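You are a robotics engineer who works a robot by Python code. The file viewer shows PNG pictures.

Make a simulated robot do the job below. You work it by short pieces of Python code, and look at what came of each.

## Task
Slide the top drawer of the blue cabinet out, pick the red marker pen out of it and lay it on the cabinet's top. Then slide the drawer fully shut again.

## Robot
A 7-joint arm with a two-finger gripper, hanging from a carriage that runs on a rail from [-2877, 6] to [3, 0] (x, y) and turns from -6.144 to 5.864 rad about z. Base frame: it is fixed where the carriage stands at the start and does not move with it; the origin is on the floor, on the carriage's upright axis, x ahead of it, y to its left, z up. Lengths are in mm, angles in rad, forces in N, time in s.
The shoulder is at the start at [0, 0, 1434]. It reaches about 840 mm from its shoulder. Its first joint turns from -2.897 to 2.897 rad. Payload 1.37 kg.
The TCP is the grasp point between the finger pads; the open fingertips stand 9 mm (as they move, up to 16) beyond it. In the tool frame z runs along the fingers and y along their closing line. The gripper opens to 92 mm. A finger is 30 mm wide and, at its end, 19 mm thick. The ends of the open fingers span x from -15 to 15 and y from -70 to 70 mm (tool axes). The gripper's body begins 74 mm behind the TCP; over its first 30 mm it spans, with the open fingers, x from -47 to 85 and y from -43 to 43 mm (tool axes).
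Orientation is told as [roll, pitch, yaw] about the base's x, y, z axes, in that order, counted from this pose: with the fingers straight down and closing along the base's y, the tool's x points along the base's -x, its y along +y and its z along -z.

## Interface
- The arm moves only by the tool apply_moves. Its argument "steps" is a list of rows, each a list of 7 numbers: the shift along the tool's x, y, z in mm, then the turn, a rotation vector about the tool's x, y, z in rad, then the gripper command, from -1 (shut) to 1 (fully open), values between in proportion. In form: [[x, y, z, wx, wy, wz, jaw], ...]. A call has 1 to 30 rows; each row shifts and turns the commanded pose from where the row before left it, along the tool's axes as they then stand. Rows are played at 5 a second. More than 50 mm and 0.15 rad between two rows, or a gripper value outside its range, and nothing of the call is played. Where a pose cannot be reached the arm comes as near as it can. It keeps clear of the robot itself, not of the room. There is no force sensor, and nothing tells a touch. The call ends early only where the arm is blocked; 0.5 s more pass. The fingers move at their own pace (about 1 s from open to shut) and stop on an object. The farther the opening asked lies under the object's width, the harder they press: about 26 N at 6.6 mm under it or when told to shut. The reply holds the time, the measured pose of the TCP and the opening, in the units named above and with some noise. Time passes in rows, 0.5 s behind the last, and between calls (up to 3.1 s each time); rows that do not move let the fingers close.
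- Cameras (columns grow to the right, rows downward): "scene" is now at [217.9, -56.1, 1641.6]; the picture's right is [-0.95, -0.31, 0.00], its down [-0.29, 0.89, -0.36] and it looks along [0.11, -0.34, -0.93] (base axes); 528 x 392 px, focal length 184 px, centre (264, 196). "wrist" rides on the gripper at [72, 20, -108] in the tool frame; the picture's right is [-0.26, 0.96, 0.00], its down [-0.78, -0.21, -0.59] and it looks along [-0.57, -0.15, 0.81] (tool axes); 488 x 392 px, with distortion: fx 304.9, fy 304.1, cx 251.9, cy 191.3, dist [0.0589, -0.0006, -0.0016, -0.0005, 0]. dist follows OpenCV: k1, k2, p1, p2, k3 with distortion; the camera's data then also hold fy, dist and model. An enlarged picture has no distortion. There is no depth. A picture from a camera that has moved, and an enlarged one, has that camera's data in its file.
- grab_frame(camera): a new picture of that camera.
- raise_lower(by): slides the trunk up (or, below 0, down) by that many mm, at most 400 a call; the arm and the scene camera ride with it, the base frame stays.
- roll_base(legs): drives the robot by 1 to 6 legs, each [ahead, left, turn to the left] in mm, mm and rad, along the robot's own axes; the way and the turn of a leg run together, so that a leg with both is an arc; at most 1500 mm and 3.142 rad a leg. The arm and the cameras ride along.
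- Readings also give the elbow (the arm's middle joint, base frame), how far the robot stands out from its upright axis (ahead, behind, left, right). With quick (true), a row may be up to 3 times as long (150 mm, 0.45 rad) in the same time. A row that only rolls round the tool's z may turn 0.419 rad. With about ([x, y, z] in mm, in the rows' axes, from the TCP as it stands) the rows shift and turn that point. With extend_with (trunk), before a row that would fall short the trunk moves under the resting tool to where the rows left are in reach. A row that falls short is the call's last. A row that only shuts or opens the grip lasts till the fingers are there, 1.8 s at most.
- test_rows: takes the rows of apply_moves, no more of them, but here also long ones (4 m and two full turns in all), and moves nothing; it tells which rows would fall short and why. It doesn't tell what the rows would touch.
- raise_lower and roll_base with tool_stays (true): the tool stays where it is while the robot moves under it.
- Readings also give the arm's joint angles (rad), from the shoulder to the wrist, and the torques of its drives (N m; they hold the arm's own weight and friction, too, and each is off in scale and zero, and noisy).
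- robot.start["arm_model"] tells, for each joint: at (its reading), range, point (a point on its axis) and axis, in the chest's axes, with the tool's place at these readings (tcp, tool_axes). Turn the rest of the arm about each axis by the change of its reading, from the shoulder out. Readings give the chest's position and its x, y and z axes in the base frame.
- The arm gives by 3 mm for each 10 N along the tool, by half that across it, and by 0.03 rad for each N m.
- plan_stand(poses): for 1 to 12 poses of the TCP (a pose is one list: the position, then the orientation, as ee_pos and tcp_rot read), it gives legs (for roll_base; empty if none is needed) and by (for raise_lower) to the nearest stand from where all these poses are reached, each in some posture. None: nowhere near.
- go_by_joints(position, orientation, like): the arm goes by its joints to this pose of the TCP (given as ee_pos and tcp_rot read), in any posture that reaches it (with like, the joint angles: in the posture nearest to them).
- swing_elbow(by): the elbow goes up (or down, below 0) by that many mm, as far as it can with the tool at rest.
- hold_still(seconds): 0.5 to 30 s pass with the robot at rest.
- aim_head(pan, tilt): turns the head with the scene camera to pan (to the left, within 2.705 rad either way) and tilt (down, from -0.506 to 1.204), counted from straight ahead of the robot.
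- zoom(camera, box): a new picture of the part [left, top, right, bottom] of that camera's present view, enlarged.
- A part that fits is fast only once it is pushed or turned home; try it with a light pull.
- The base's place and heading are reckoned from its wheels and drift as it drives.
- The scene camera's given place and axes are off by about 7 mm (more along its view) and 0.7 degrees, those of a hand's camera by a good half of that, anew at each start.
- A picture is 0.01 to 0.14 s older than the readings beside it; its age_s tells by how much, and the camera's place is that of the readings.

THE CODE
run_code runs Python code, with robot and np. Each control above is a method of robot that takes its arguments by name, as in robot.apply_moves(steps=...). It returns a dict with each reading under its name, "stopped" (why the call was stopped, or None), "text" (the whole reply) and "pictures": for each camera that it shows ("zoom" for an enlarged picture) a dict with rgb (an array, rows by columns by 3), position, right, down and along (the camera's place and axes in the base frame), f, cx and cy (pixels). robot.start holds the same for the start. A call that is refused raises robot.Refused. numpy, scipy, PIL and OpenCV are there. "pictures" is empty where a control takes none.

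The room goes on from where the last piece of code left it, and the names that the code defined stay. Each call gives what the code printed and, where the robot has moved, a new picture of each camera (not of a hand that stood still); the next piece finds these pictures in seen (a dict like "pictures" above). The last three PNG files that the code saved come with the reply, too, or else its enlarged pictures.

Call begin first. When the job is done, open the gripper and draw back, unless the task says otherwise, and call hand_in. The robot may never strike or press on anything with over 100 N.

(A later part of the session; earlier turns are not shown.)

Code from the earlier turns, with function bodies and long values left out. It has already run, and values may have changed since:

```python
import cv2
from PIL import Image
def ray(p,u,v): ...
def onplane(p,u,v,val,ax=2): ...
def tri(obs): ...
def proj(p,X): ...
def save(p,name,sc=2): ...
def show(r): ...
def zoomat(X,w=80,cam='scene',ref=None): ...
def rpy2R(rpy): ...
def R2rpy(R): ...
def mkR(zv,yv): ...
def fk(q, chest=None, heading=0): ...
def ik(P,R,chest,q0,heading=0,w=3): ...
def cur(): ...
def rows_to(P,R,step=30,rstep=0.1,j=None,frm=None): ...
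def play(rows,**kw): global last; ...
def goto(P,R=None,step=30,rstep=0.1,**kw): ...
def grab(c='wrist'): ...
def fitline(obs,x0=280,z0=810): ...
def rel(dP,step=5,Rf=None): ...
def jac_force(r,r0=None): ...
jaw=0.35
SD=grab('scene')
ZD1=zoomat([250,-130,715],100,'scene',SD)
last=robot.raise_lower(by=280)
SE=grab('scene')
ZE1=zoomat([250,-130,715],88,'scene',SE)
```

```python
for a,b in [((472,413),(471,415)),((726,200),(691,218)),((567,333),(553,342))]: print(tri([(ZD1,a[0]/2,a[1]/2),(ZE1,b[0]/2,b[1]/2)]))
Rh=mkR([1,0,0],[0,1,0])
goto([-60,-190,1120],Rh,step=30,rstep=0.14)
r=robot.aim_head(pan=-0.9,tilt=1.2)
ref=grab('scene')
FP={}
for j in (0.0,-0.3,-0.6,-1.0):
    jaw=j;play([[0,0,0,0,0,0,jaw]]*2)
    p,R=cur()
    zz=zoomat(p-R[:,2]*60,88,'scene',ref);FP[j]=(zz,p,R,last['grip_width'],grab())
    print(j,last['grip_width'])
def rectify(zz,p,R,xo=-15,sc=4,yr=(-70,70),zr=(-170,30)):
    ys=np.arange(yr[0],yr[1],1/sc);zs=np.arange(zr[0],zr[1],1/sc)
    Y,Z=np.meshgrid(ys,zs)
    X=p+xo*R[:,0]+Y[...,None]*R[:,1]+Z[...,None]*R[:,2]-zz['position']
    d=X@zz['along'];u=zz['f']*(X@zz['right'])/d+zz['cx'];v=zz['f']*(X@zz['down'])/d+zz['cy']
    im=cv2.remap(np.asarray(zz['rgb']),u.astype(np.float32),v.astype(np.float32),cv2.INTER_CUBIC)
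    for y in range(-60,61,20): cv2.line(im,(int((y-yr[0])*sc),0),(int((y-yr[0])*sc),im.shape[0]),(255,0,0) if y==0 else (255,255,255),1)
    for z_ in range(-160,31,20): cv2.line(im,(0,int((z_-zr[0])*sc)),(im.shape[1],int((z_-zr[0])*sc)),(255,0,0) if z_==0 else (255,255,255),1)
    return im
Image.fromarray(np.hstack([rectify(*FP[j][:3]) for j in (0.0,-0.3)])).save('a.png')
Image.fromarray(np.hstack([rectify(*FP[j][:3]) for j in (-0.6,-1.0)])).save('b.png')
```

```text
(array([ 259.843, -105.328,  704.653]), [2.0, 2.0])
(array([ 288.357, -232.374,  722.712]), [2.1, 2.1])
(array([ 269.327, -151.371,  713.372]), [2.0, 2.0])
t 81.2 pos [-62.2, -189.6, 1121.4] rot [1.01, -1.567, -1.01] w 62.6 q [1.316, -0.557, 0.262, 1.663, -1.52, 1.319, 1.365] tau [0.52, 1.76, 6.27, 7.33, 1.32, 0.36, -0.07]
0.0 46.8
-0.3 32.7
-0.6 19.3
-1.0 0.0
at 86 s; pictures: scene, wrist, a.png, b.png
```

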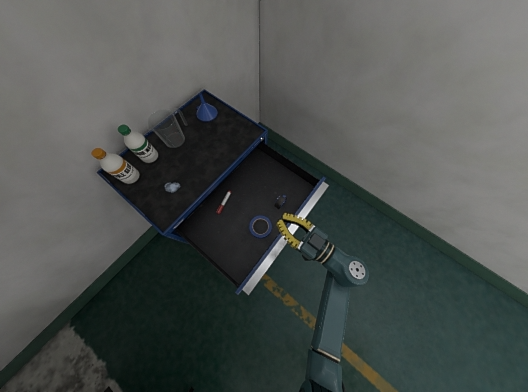

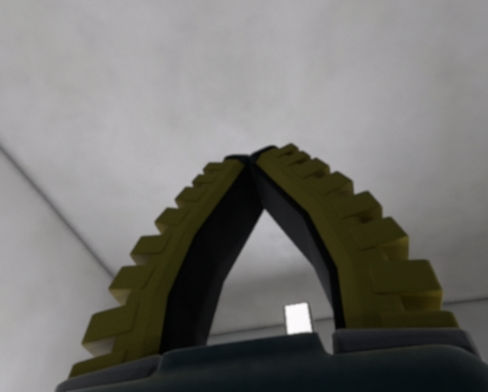

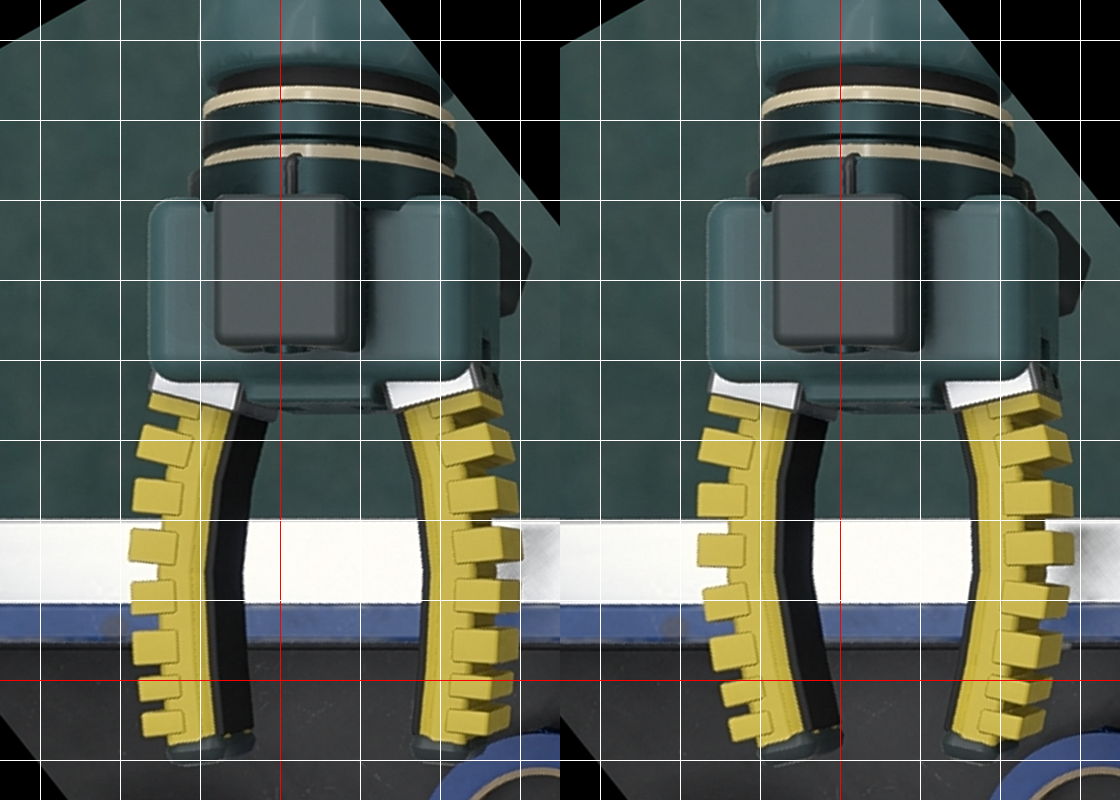

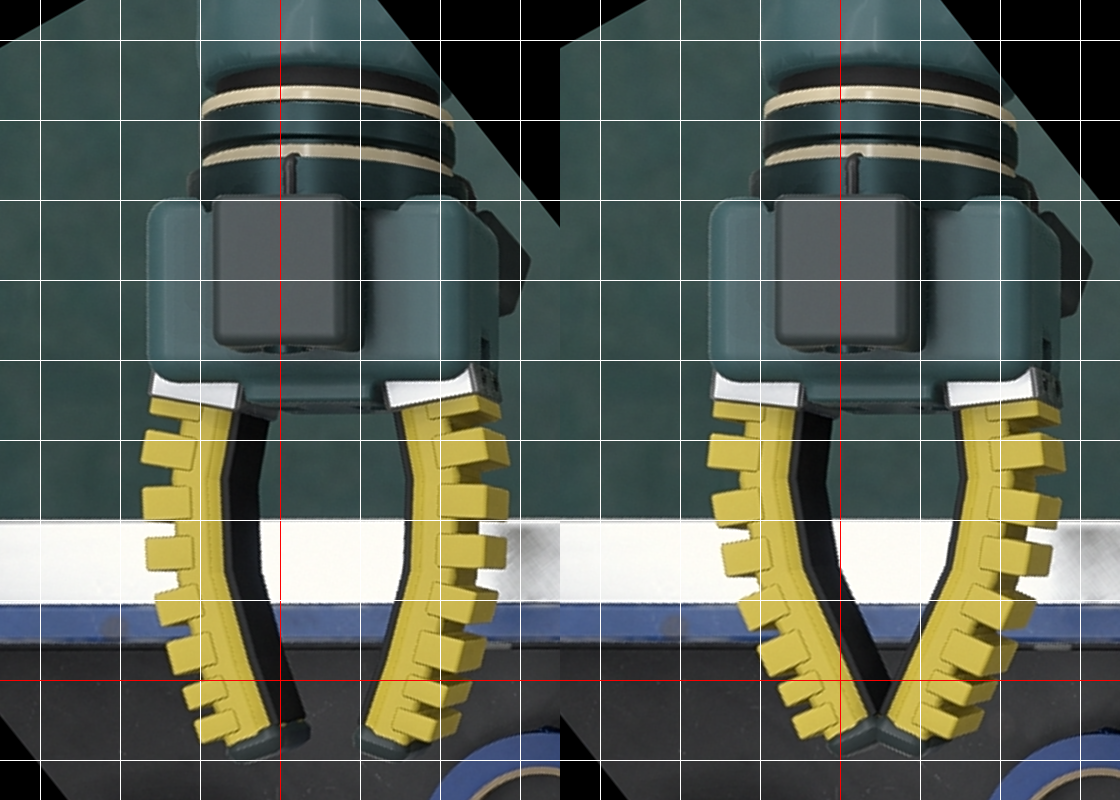

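```python
def Rpick(yaw_deg,tilt_deg):
    a=np.radians(yaw_deg);t=np.radians(tilt_deg)
    n=np.array([np.cos(a),np.sin(a),0])
    return mkR(n*np.sin(t)+np.array([0,0,-np.cos(t)]),n*np.cos(t)+np.array([0,0,np.sin(t)]))
Rp=Rpick(14,9);print(Rp,R2rpy(Rp))
for ch in ([-330,0,1447],[-200,0,1400],[-200,0,1300],[-130,0,1350],[-130,0,1300],[-130,0,1400]):
  for P in ([60,-170,1000],[230,-165,950],[240,-165,850],[268,-165,720],[450,-250,880]):
    q,e=ik(np.array(P,float),Rp,ch,np.array([0.5,0.2,0.1,1.3,0,-1.4,0.8]));print(ch,P,q,round(e,1))
```

```text
[[-0.242  0.958  0.152]
 [ 0.97   0.239  0.038]
 [ 0.     0.156 -0.988]] [ 0.157  0.    -1.326]
[-330, 0, 1447] [60, -170, 1000] [ 0.313  0.108  0.264  1.543  0.085 -1.781  1.037] 0.0
[-330, 0, 1447] [230, -165, 950] [ 0.208  1.091 -0.214  0.37   0.076 -1.097  1.089] 5.8
[-330, 0, 1447] [240, -165, 850] [ 0.193  0.958 -0.22   0.355  0.072 -0.866  1.097] 57.8
[-330, 0, 1447] [268, -165, 720] [ 0.165  0.817 -0.221  0.353  0.067 -0.634  1.121] 152.2
[-330, 0, 1447] [450, -250, 880] [ 0.225  1.101 -0.221  0.351  0.053 -0.788  1.086] 219.4
[-200, 0, 1400] [60, -170, 1000] [ 0.458 -0.316  0.481  1.956  0.111 -1.997  0.921] 0.1
[-200, 0, 1400] [230, -165, 950] [ 0.273  0.238  0.225  1.398  0.078 -1.724  1.071] 0.0
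[-200, 0, 1400] [240, -165, 850] [ 0.267  0.358  0.05   1.111  0.078 -1.383  1.05 ] 0.0
[-200, 0, 1400] [268, -165, 720] [ 0.24   0.775 -0.22   0.36   0.097 -0.727  1.023] 39.4
[-200, 0, 1400] [450, -250, 880] [ 0.288  1.116 -0.221  0.355  0.073 -0.952  1.013] 103.2
[-200, 0, 1300] [60, -170, 1000] [ 0.458 -0.855  1.575  1.4    0.111 -1.997  0.921] 0.2
[-200, 0, 1300] [230, -165, 950] [ 0.273  0.235  0.438  1.463  0.085 -1.997  1.094] 0.0
[-200, 0, 1300] [240, -165, 850] [ 0.267  0.275  0.214  1.358  0.077 -1.71   1.076] 0.0
[-200, 0, 1300] [268, -165, 720] [ 0.251  0.571 -0.063  0.817  0.08  -1.188  1.051] 0.1
[-200, 0, 1300] [450, -250, 880] [ 0.294  1.259 -0.22   0.356  0.074 -1.135  1.016] 71.0
[-130, 0, 1350] [60, -170, 1000] [ 0.596 -0.866  1.14   1.833  0.128 -1.997  0.79 ] 0.2
[-130, 0, 1350] [230, -165, 950] [ 0.325  0.013  0.358  1.716  0.091 -1.953  1.041] 0.0
[-130, 0, 1350] [240, -165, 850] [ 0.317  0.051  0.197  1.523  0.084 -1.637  1.021] 0.0
[-130, 0, 1350] [268, -165, 720] [ 0.295  0.348 -0.05   0.973  0.089 -1.138  1.   ] 0.0
[-130, 0, 1350] [450, -250, 880] [ 0.335  1.164 -0.22   0.36   0.088 -1.113  0.963] 34.8
[-130, 0, 1300] [60, -170, 1000] [ 0.596 -1.135  1.578  1.664  0.128 -1.997  0.79 ] 0.2
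[-130, 0, 1300] [230, -165, 950] [ 0.325 -0.196  0.89   1.438  0.093 -1.997  1.045] 0.1
[-130, 0, 1300] [240, -165, 850] [ 0.317  0.036  0.274  1.617  0.086 -1.792  1.034] 0.0
[-130, 0, 1300] [268, -165, 720] [ 0.295  0.234  0.046  1.194  0.083 -1.34   1.018] 0.0
[-130, 0, 1300] [450, -250, 880] [ 0.338  1.241 -0.218  0.362  0.088 -1.218  0.967] 19.8
[-130, 0, 1400] [60, -170, 1000] [ 0.596 -0.518  0.513  2.11   0.128 -1.997  0.79 ] 0.1
[-130, 0, 1400] [230, -165, 950] [ 0.325  0.005  0.279  1.651  0.087 -1.801  1.027] 0.0
[-130, 0, 1400] [240, -165, 850] [ 0.317  0.092  0.118  1.398  0.084 -1.474  1.007] 0.0
[-130, 0, 1400] [268, -165, 720] [ 0.295  0.628 -0.194  0.501  0.112 -0.802  0.959] 0.5
[-130, 0, 1400] [450, -250, 880] [ 0.331  1.09  -0.22   0.359  0.088 -1.01   0.962] 53.1
at 86 s; pictures: none, as the robot has not moved
```

```python
jaw=0.0
play([[0,0,0,0,0,0,jaw]])
q,e=ik(np.array([-20.,-160,1000]),Rp,last['chest position'],np.array([0.4,0,0.3,1.6,0.1,-1.8,1.0]));print(q,e)
last=robot.go_by_joints(position=[-20,-160,1000],orientation=list(map(float,R2rpy(Rp))),like=list(map(float,q)));show(last)
last=robot.roll_base(legs=[[240,0,0]])
last=robot.raise_lower(by=-90);show(last)
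r=robot.aim_head(pan=-0.6,tilt=1.2)
WK=grab();save(WK,'a.png')
```

```text
[ 0.363 -0.17   0.338  1.797  0.093 -1.835  0.994] 0.014395899821278481
stopped None
time_s 90.7
ee_pos [-19.3, -159.1, 1000.4]
tcp_rot [0.153, -0.001, -1.326]
grip_width 46.8
joint angles [0.361, -0.363, 0.735, 1.585, 0.089, -1.826, 0.995]
joint torques [-0.35, 6.24, 10.14, 7.1, -0.71, 0.3, -0.05]
elbow [-299.9, -11.8, 1146.2]
trunk travel left (down, up) [-486.0, 174.0]
robot x, y, heading [-329.6, -0.5, 0.005]
chest position [-331.2, 1.1, 1426.9]
stopped None
time_s 94.3
ee_pos [219.6, -160.1, 910.8]
tcp_rot [0.154, -0.001, -1.328]
grip_width 46.8
joint angles [0.361, -0.361, 0.731, 1.588, 0.089, -1.827, 0.997]
joint torques [0.43, 7.28, 10.31, 6.73, -0.75, 0.29, -0.07]
elbow [-60.8, -12.1, 1058.1]
trunk travel left (down, up) [-376.0, 284.0]
robot x, y, heading [-92.1, 1.6, 0.003]
chest position [-90.5, -0.5, 1336.4]
at 95 s; pictures: scene, wrist, a.png
```

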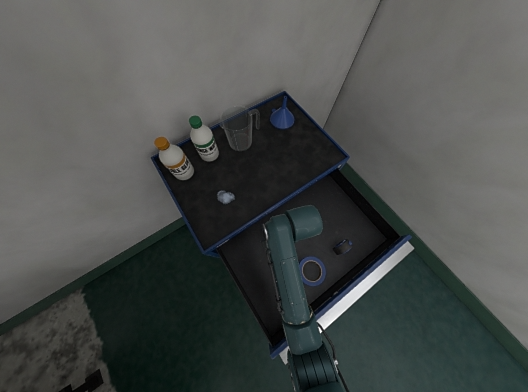

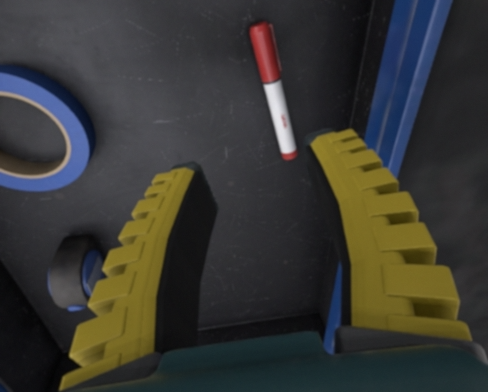

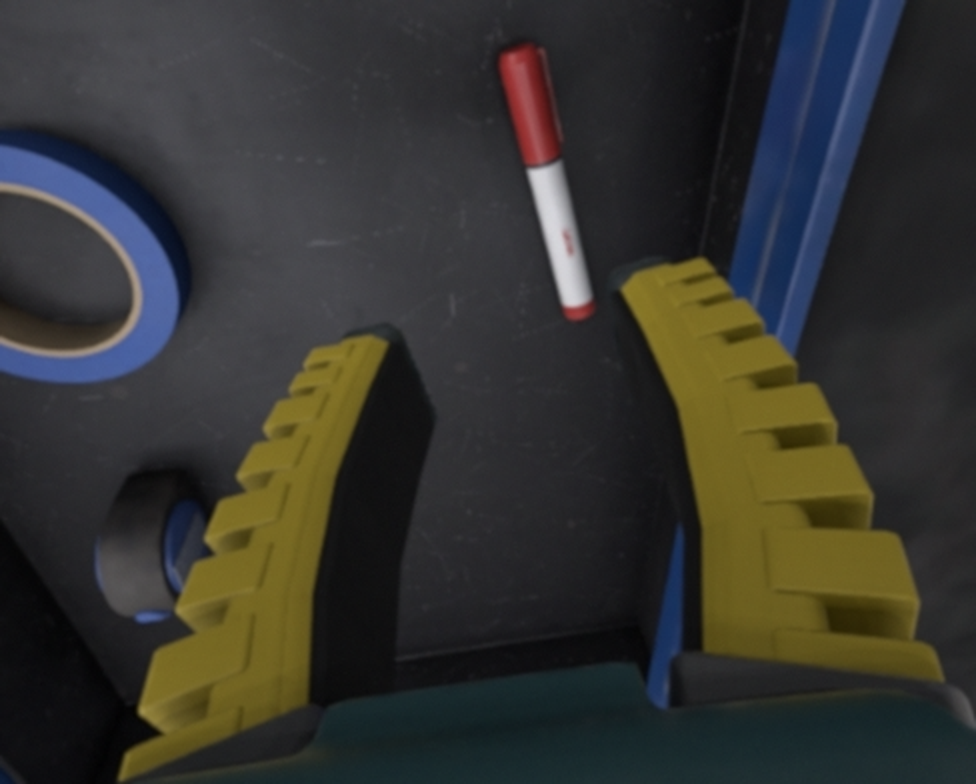

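```python
goto([170,-160,840],Rp,step=20);WL=grab()
goto([215,-110,800],Rp,step=20);WM=grab()
goto([225,-175,790],Rp,step=20);WN=grab()
save(WL,'a.png');save(WM,'b.png');save(WN,'c.png')
```

```text
t 96.8 pos [170.3, -159.5, 839.5] rot [0.154, -0.001, -1.328] w 46.8 q [0.424, -0.49, 0.627, 1.606, 0.094, -1.618, 0.916] tau [0.12, 4.51, 8.92, 7.72, -0.9, 0.37, -0.05]
t 98.1 pos [214.5, -110.5, 800.8] rot [0.153, -0.001, -1.326] w 46.8 q [0.209, -0.4, 0.555, 1.468, 0.065, -1.484, 1.119] tau [0.75, 5.61, 9.41, 7.4, -0.83, 0.37, -0.05]
t 99.4 pos [224.3, -176.3, 788.2] rot [0.165, 0.001, -1.326] w 46.8 q [0.407, -0.243, 0.513, 1.316, 0.101, -1.457, 0.916] tau [-0.15, 8.2, 10.17, 7.38, -0.9, 0.38, -0.05]
at 99 s; pictures: scene, wrist, a.png, b.png, c.png
```

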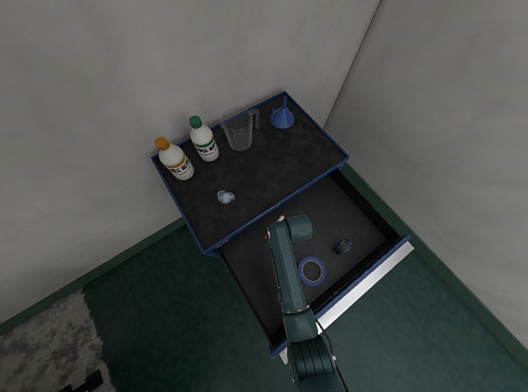

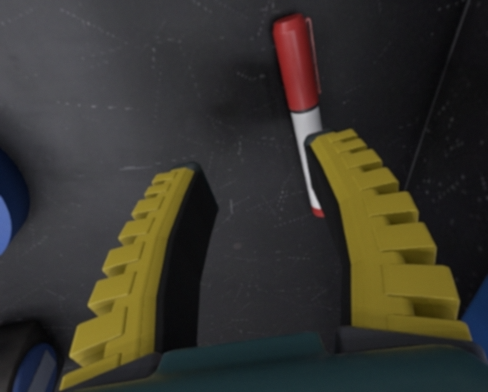

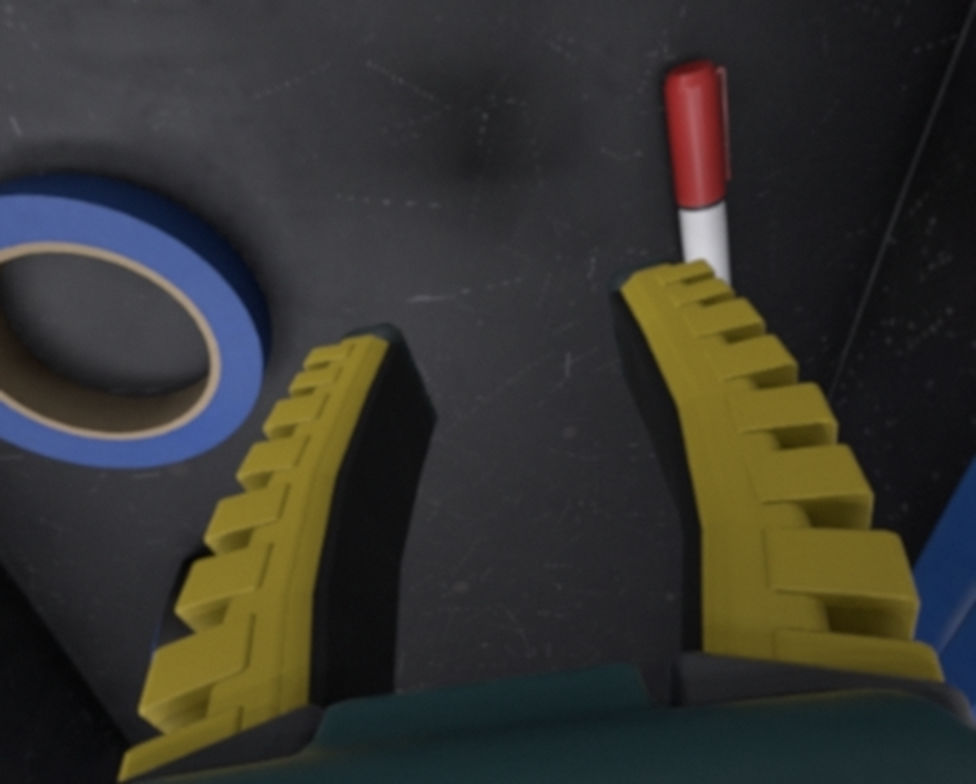

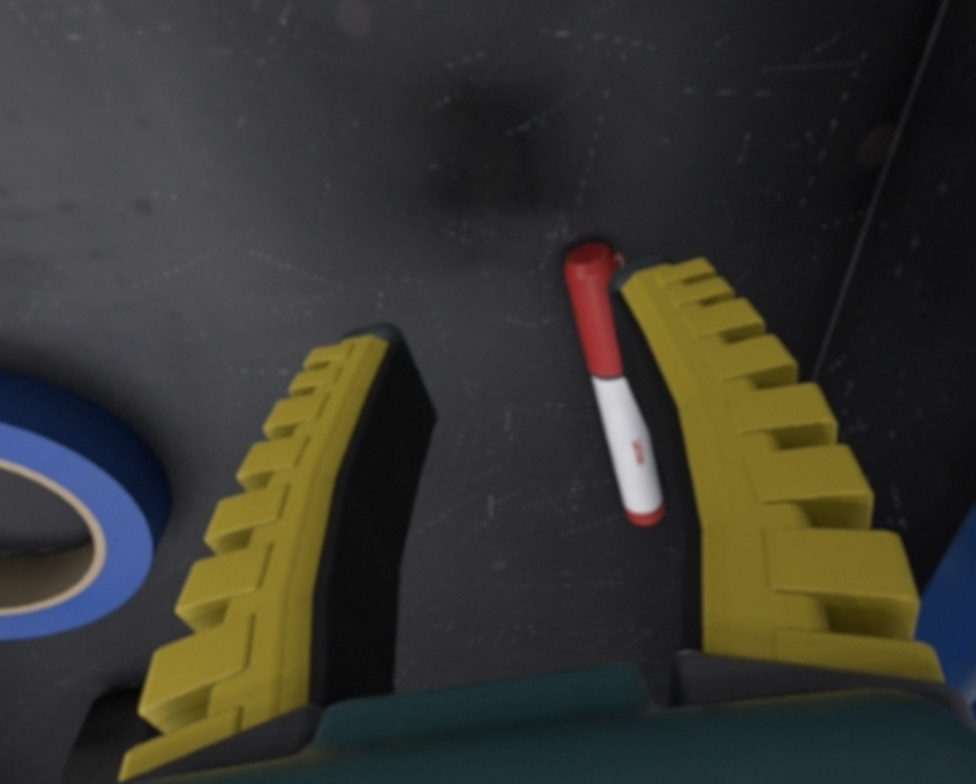

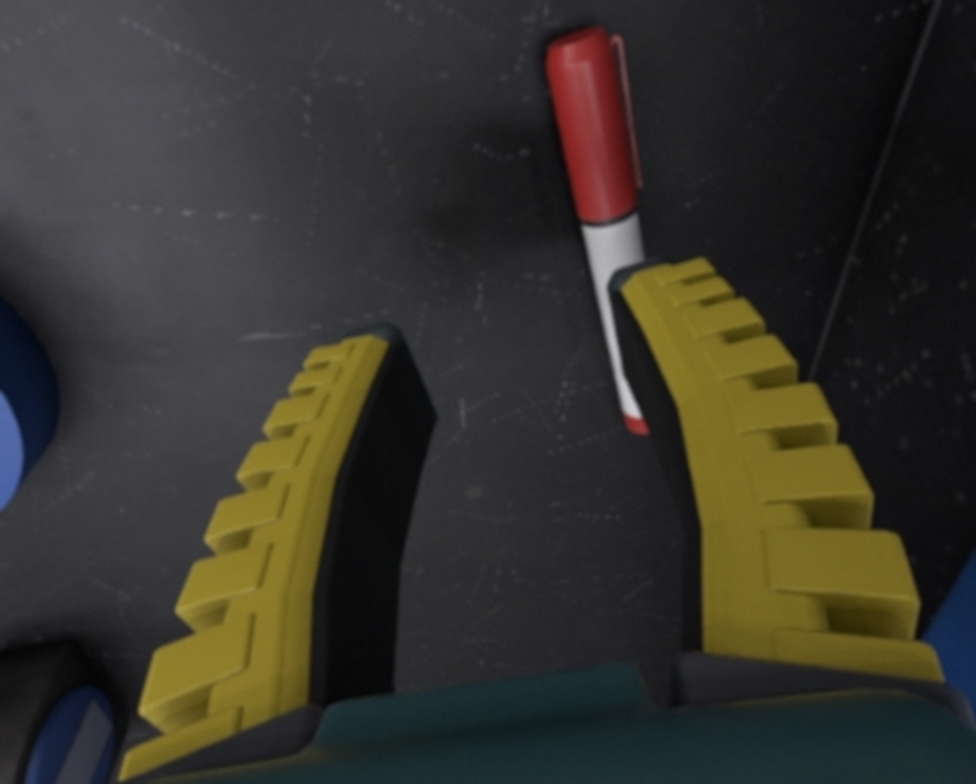

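```python
def T(*o): return tri([(p,u/2-0.25,v/2-0.25) for p,u,v in o])
print('ring top',T((WK,544,165),(WL,702,207),(WM,609,377),(WN,610,222)))
print('cap end',T((WK,521,48),(WL,690,67),(WM,590,252),(WN,576,37)))
print('tail',T((WK,580,314),(WM,646,519)))
print('logo',T((WK,569,243),(WM,639,451)))
print('floor spot',T((WL,569,433),(WM,498,565),(WN,474,492)))
print('scratch',T((WK,453,303),(WL,568,364),(WM,507,508),(WN,463,412)))
print('scratch2',T((WK,318,243),(WL,421,299),(WM,343,464),(WN,256,337)))
# cabinet top edge in WK, assuming z=857
for uv in [(868,0),(800,250),(778,335)]: print(onplane(WK,uv[0]/2,uv[1]/2,857))
for uv in [(790,0),(730,280)]: print('rail bottom',onplane(WK,uv[0]/2,uv[1]/2,821))
print(fitline([(WK,[(790,0),(730,280)]),(WL,[(975,458),(917,570)]),(WM,[(975,507),(919,615)]),(WN,[(975,546),(923,638)])]))
print('back wall foot',fitline([(WK,[(746,0),(702,250)]),(WL,[(970,10),(832,390)]),(WM,[(945,0),(815,378)]),(WN,[(936,0),(811,378)])],340,705))
```

```text
ring top (array([ 268.018, -168.284,  721.479]), [1.5, 0.3, 1.7, 0.1])
cap end (array([ 258.722, -120.328,  712.788]), [1.5, 0.2, 0.5, 1.2])
tail (array([ 290.867, -251.002,  720.366]), [0.6, 0.6])
logo (array([ 282.928, -208.271,  720.851]), [0.5, 0.5])
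floor spot (array([ 222.336, -289.11 ,  704.912]), [0.9, 0.5, 0.5])
scratch (array([ 221.67 , -242.193,  710.703]), [0.9, 2.3, 5.0, 2.2])
scratch2 (array([ 156.684, -200.18 ,  715.731]), [0.3, 2.4, 3.8, 1.4])
[ 319.375 -100.165  857.   ]
[ 320.024 -162.547  857.   ]
[ 320.363 -192.007  857.   ]
rail bottom [ 320.3   -101.279  821.   ]
rail bottom [ 320.294 -188.332  821.   ]
(array([319.29 , 823.191,  -0.005]), array([ 0.1, -0.3,  0.5,  0.8,  0. ,  0.7, -1. , -0.9]))
back wall foot (array([364.906, 705.94 ,   0.001]), array([-0.2,  0.3,  0.3,  0.5,  0.2, -0.2, -0.4, -0.6]))
at 99 s; pictures: none, as the robot has not moved
```

```python
Rp=Rpick(14,8);jaw=-0.2
goto([250,-191,770],Rp,step=12)
goto([270,-187,745],Rp,step=8)
WO=grab()
def mark(p,pts,name,sc=2):
    im=cv2.resize(np.asarray(p['rgb']),None,fx=sc,fy=sc,interpolation=cv2.INTER_CUBIC)
    for X in pts:
        u,v=(proj(p,X)+0.25)*sc;cv2.drawMarker(im,(int(u),int(v)),(0,255,0),cv2.MARKER_CROSS,12,1)
    Image.fromarray(im).save(name)
p,R=cur()
mark(WO,[[258.7,-120.3,714],[270.5,-168,714],[275,-187,714],[290.9,-251,714]]+[p+R@np.array([x,y,14]) for x in(-13,13) for y in(-18.5,18.5)],'a.png')
save(zoomat([290,-187,800],88,'scene'),'b.png')
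```

```text
t 100.4 pos [250.2, -188.3, 769.4] rot [0.14, 0.001, -1.327] w 38.2 q [0.405, -0.084, 0.449, 1.147, 0.087, -1.403, 0.915] tau [-0.31, 9.71, 10.61, 7.05, -0.87, 0.31, -0.02]
t 101.6 pos [271.0, -188.1, 745.5] rot [0.14, 0.001, -1.327] w 38.2 q [0.38, 0.037, 0.37, 1.007, 0.086, -1.302, 0.929] tau [-0.24, 10.7, 10.87, 7.2, -0.83, 0.3, -0.02]
at 102 s; pictures: scene, wrist, a.png, b.png
```

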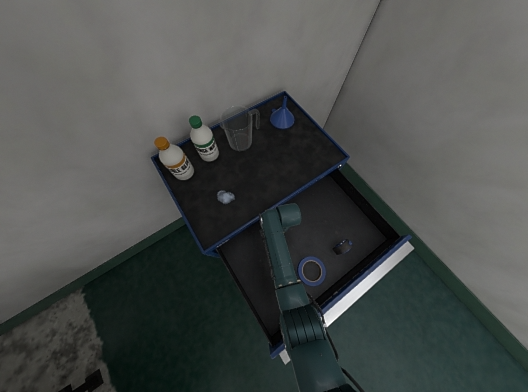

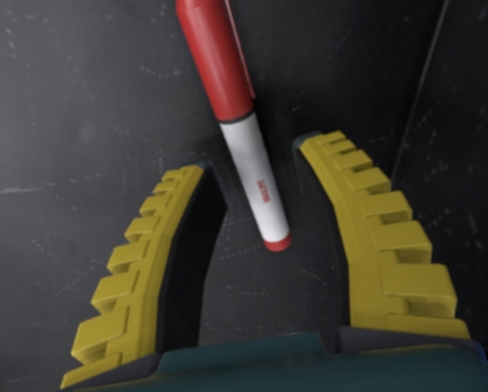

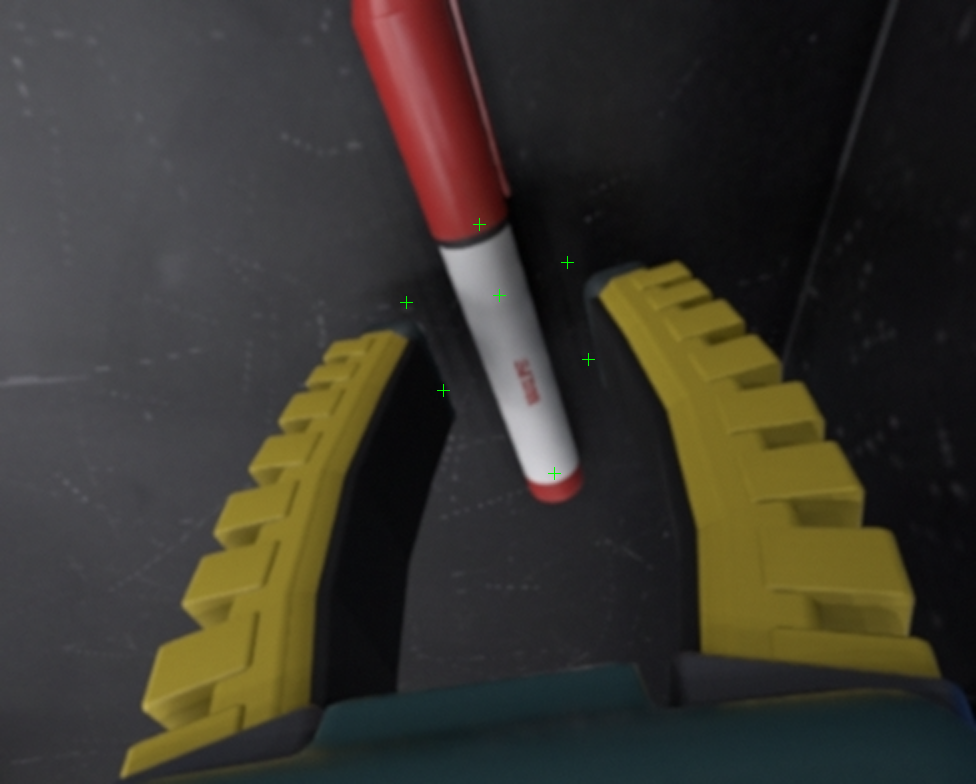

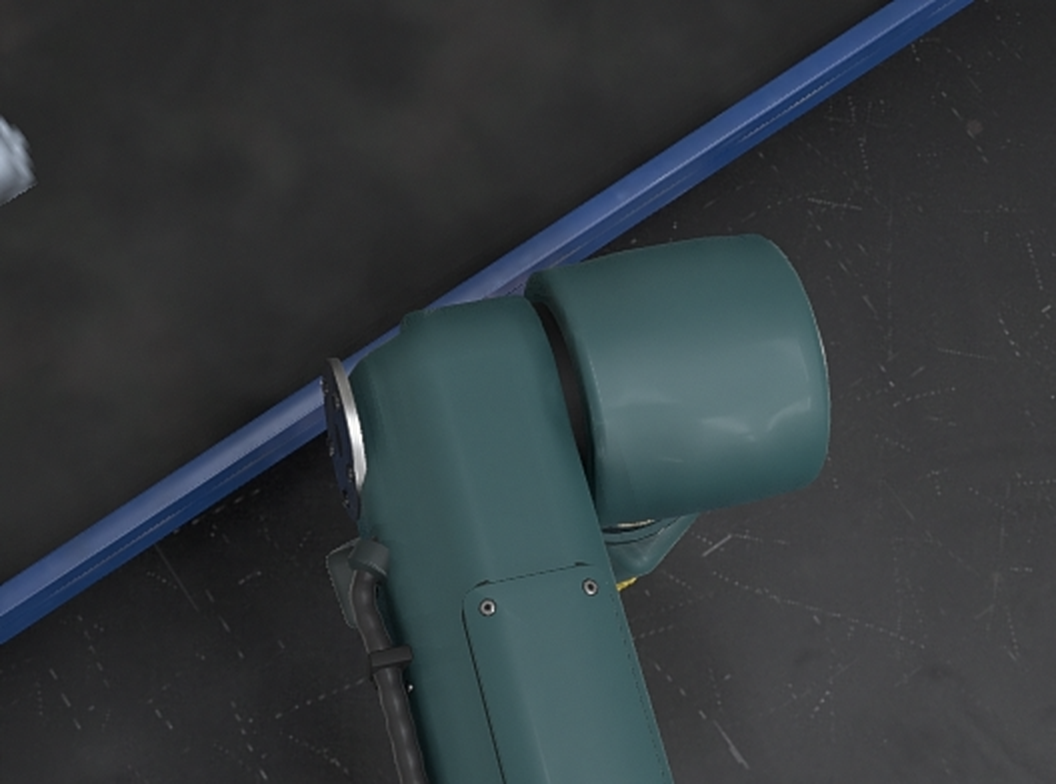

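```python
rel([-0.5,2,-13],4,Rp)
rel([0,0,-4],2,Rp)
rel([0,0,-3],2,Rp)
WP=grab();save(WP,'a.png')
```

```text
t 102.7 pos [271.8, -187.1, 733.8] rot [0.14, 0.001, -1.327] w 38.2 q [0.379, 0.058, 0.344, 0.972, 0.087, -1.26, 0.929] tau [0.5, 10.73, 10.85, 7.39, -0.77, 0.25, -0.11]
t 103.4 pos [270.8, -186.8, 730.3] rot [0.141, -0.001, -1.327] w 38.2 q [0.379, 0.068, 0.333, 0.958, 0.087, -1.244, 0.927] tau [0.35, 10.9, 10.41, 7.1, -0.76, 0.29, -0.09]
t 104.0 pos [270.4, -186.8, 727.6] rot [0.14, 0.001, -1.327] w 38.2 q [0.379, 0.075, 0.325, 0.946, 0.087, -1.234, 0.927] tau [0.36, 10.41, 9.78, 6.98, -0.84, 0.36, -0.1]
at 104 s; pictures: scene, wrist, a.png
```

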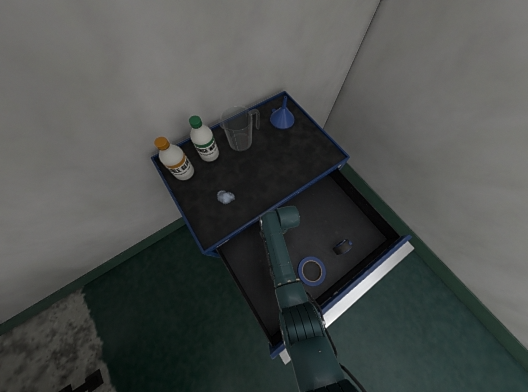

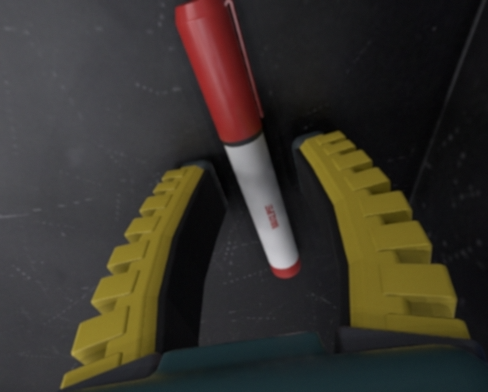

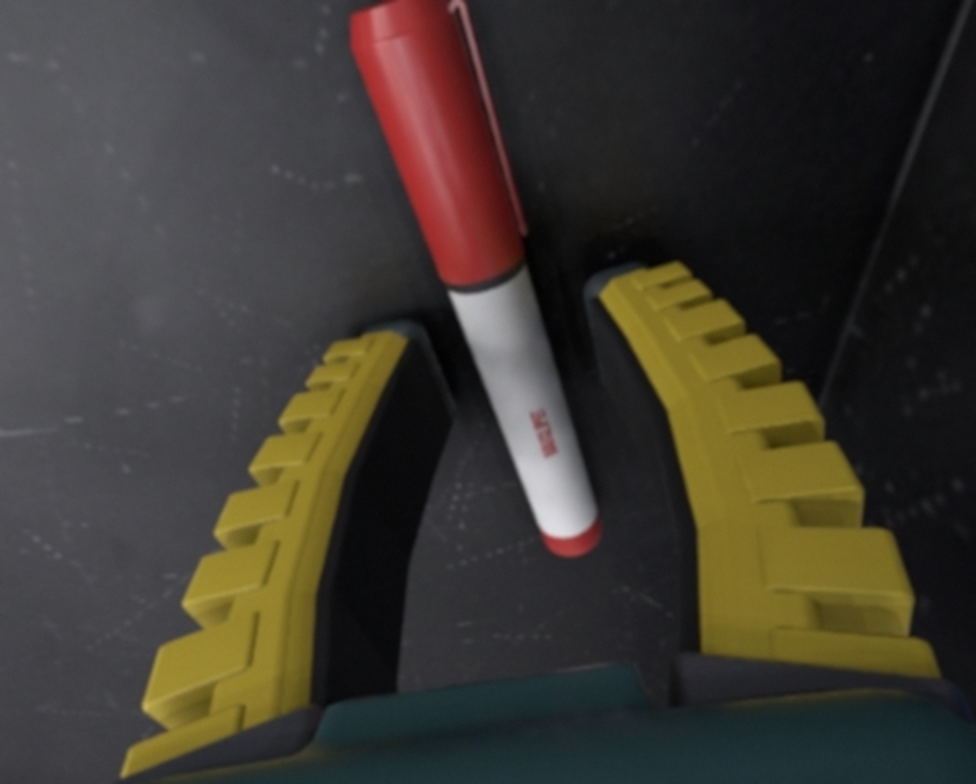

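```python
rel([0,0,-2.5],2,Rp)
for j in (-0.4,-0.55,-0.7,-1.0):
    jaw=j;play([[0,0,0,0,0,0,jaw]]);print(j,last['ee_pos'],last['grip_width'],last['joint torques'])
WQ=grab();save(WQ,'a.png')
```

```text
t 104.6 pos [270.5, -185.6, 725.6] rot [0.138, 0.001, -1.327] w 38.2 q [0.379, 0.079, 0.321, 0.942, 0.086, -1.23, 0.927] tau [0.11, 10.47, 9.25, 5.79, -0.66, 0.81, -0.08]
-0.4 [269.4, -187.8, 725.0] 28.4 [0.45, 10.22, 10.5, 6.79, -0.7, 0.4, -0.11]
-0.55 [269.9, -187.0, 723.7] 21.4 [0.37, 11.19, 10.7, 6.69, -0.76, 0.15, -0.05]
-0.7 [270.0, -187.0, 723.9] 16.0 [0.42, 10.83, 10.16, 6.61, -0.79, 0.17, -0.03]
-1.0 [271.6, -189.5, 725.9] 10.2 [0.58, 9.84, 9.43, 5.83, -0.72, 0.32, -0.07]
at 108 s; pictures: scene, wrist, a.png
```

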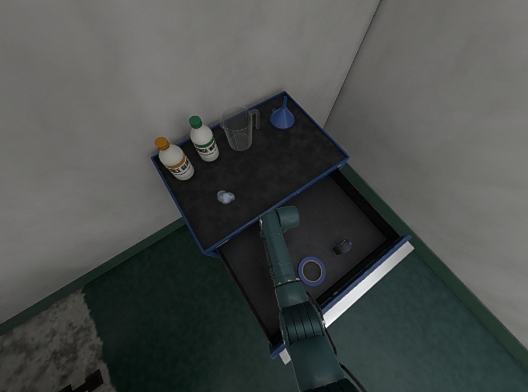

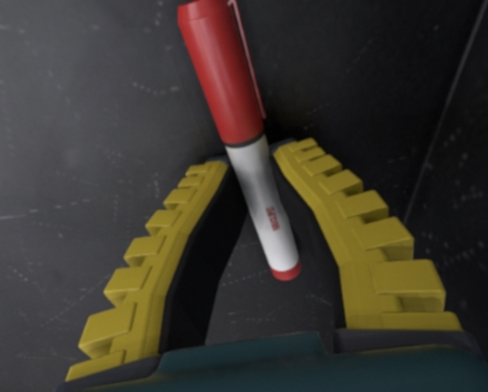

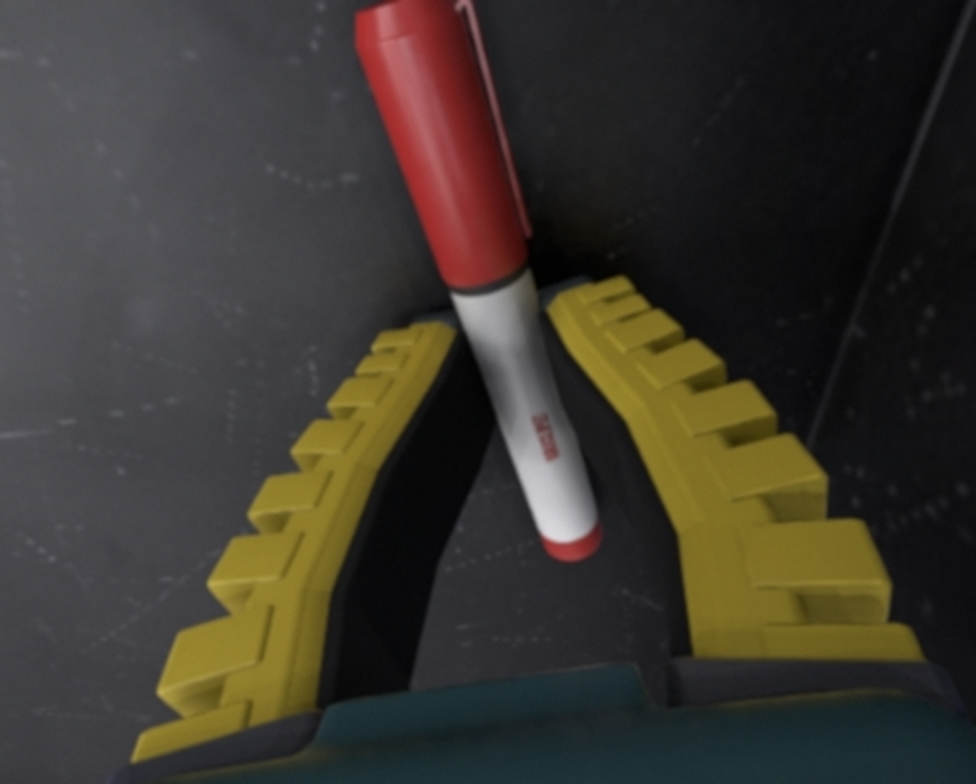

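```python
rel([-4,0,18],4,Rp)
rel([-40,0,50],10,Rp)
WR=grab();save(WR,'a.png')
```

```text
t 109.1 pos [264.9, -187.9, 743.1] rot [0.138, -0.001, -1.326] w 9.1 q [0.382, 0.021, 0.372, 1.014, 0.084, -1.295, 0.929] tau [0.02, 11.04, 10.35, 6.88, -0.75, 0.27, -0.06]
t 110.9 pos [226.1, -186.5, 791.7] rot [0.138, -0.001, -1.326] w 9.1 q [0.422, -0.204, 0.518, 1.276, 0.086, -1.482, 0.902] tau [0.29, 8.54, 9.75, 7.08, -0.86, 0.18, 0.02]
at 111 s; pictures: scene, wrist, a.png
```

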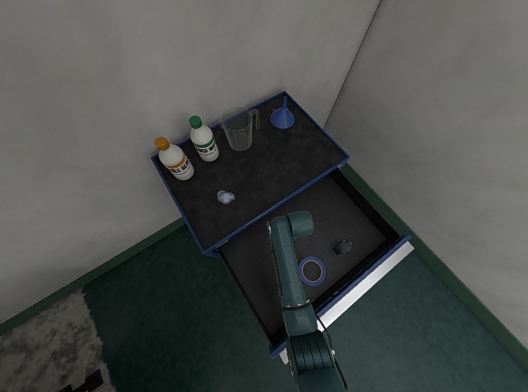

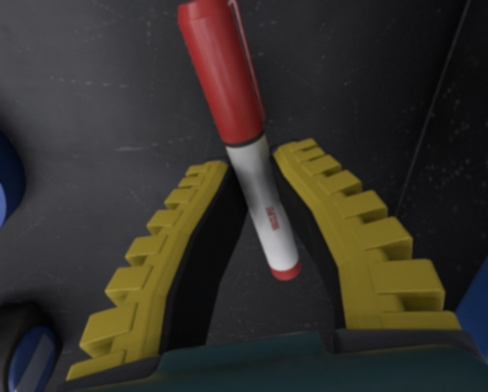

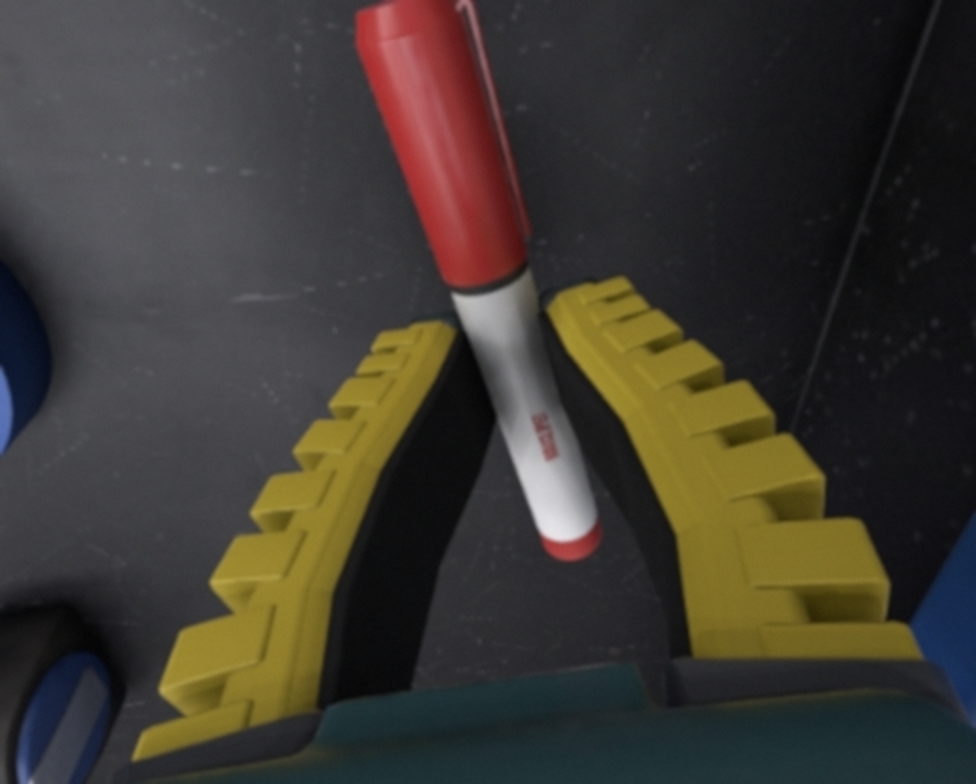

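```python
rel([0,0,150],20,Rp)
last=robot.roll_base(legs=[[75,0,0]]);show(last)
Rq=Rpick(14,0)
rows=rows_to([420,-270,935],Rq,step=20)
print(robot.test_rows(steps=rows)['text'])
print(robot.test_rows(steps=rows_to([430,-270,862],Rq,step=20))['text'])
goto([420,-270,935],Rq,step=20)
WS=grab();save(WS,'a.png')
save(zoomat([450,-230,850],230,'scene'),'b.png')
```

```text
t 112.8 pos [225.3, -186.9, 942.0] rot [0.138, -0.001, -1.326] w 9.1 q [0.424, -0.283, 0.785, 1.536, 0.091, -1.927, 0.941] tau [0.85, 8.8, 11.31, 6.84, -0.62, 0.19, -0.06]
stopped None
time_s 114.0
ee_pos [298.9, -186.9, 941.3]
tcp_rot [0.138, -0.001, -1.326]
grip_width 9.1
joint angles [0.424, -0.281, 0.784, 1.532, 0.091, -1.927, 0.941]
joint torques [0.58, 8.37, 11.24, 7.16, -0.73, 0.23, -0.05]
elbow [38.3, -27.4, 1066.0]
trunk travel left (down, up) [-376.0, 284.0]
robot x, y, heading [-16.4, -2.6, 0.001]
chest position [-16.7, 0.8, 1336.7]
every row is in reach
every row is in reach
t 116.1 pos [420.4, -270.8, 935.3] rot [-0.007, 0.004, -1.326] w 9.1 q [0.436, 0.471, 0.485, 0.803, 0.0, -1.765, 0.892] tau [-0.47, 16.84, 13.81, 7.65, -0.99, 0.18, -0.07]
at 116 s; pictures: scene, wrist, a.png, b.png
```

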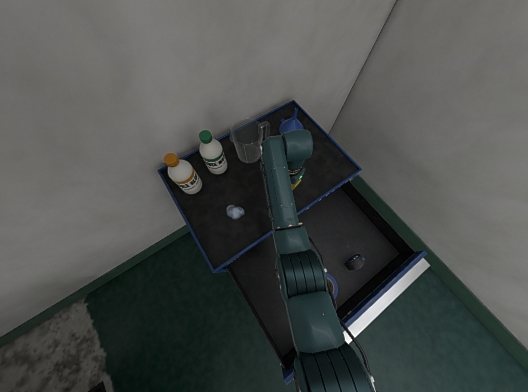

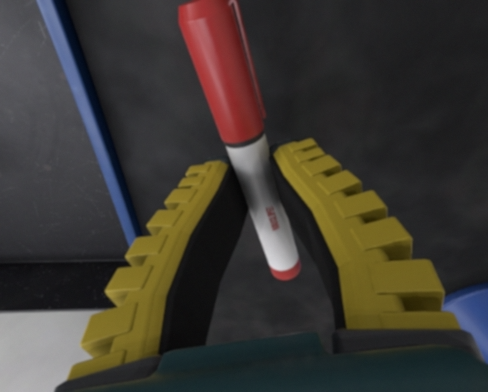

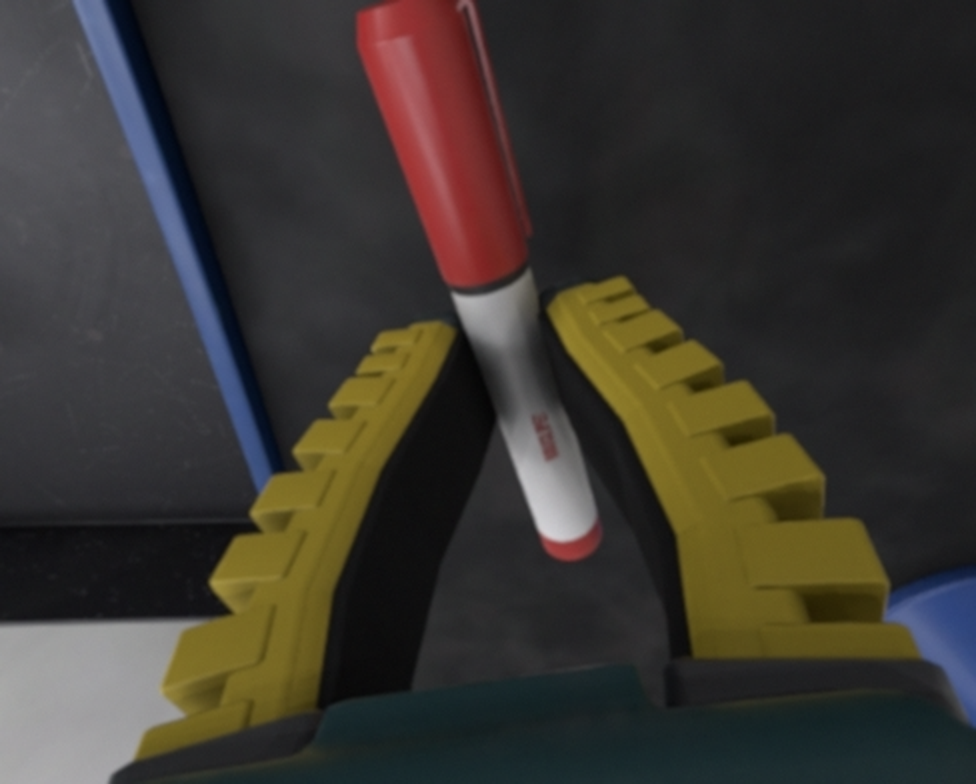

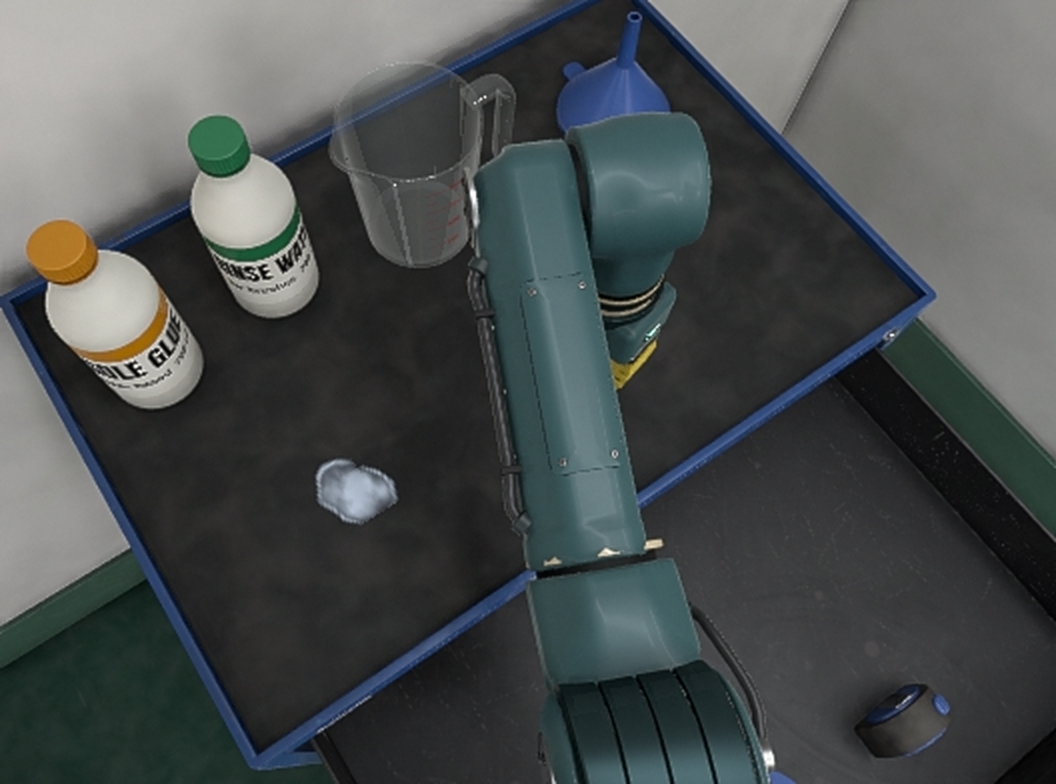

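```python
a=onplane(WS,76/2,0,858);b=onplane(WS,111/2,0,858);c=onplane(WS,135/2,0,b[0],0);print(a,b,c)
goto([435,-270,885],Rq,step=10)
t_prev=np.array(last['joint torques'])
J=jac_force(last)[:,2];print(J)
rel([0,0,-6],3,Rq);base=np.array(last['joint torques'])
for i in range(12):
    rel([0,0,-2.5],2.5,Rq)
    dt=np.array(last['joint torques'])-base
    F=-(dt[1:4]@J[1:4])/(J[1:4]@J[1:4]);print('  F',round(F,1))
    if abs(F)>3: break
save(grab(),'a.png')
```

```text
[ 315.154 -208.034  858.   ] [ 323.587 -207.893  858.   ] [ 323.587 -208.675  846.497]
t 117.7 pos [435.8, -269.5, 884.4] rot [0.001, -0.004, -1.324] w 9.1 q [0.424, 0.578, 0.34, 0.661, -0.002, -1.576, 0.904] tau [0.08, 16.99, 12.91, 7.53, -0.89, 0.0, -0.08]
[ 0.     0.522  0.437  0.292 -0.061  0.001 -0.   ]
t 118.4 pos [435.4, -270.9, 878.5] rot [0.001, -0.006, -1.324] w 9.1 q [0.424, 0.585, 0.326, 0.651, -0.002, -1.557, 0.904] tau [0.79, 16.83, 13.15, 7.56, -0.86, 0.02, -0.16]
t 119.0 pos [434.2, -270.6, 875.7] rot [0.001, -0.006, -1.324] w 9.1 q [0.424, 0.59, 0.319, 0.644, -0.002, -1.548, 0.904] tau [0.07, 17.66, 12.91, 7.07, -0.88, 0.14, -0.06]
  F -0.3
t 119.4 pos [435.6, -269.0, 874.7] rot [0.001, -0.006, -1.324] w 9.1 q [0.424, 0.593, 0.314, 0.639, -0.002, -1.541, 0.904] tau [0.42, 17.41, 13.16, 7.14, -0.94, 0.14, -0.09]
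  F -0.3
t 119.9 pos [434.3, -269.6, 870.4] rot [0.001, -0.006, -1.324] w 9.1 q [0.424, 0.599, 0.305, 0.63, -0.002, -1.529, 0.904] tau [0.14, 17.39, 12.68, 7.5, -0.97, 0.08, -0.07]
  F -0.1
t 120.3 pos [434.5, -270.1, 868.9] rot [0.001, -0.006, -1.324] w 9.4 q [0.424, 0.602, 0.3, 0.627, -0.002, -1.524, 0.904] tau [0.31, 17.25, 12.29, 6.3, -0.91, 0.42, -0.13]
  F 1.0
t 120.7 pos [434.7, -270.2, 868.4] rot [0.001, -0.004, -1.324] w 10.3 q [0.424, 0.607, 0.295, 0.621, -0.002, -1.522, 0.902] tau [0.57, 15.5, 10.76, 5.84, -0.64, 0.84, -0.11]
  F 4.1
at 121 s; pictures: scene, wrist, a.png
```

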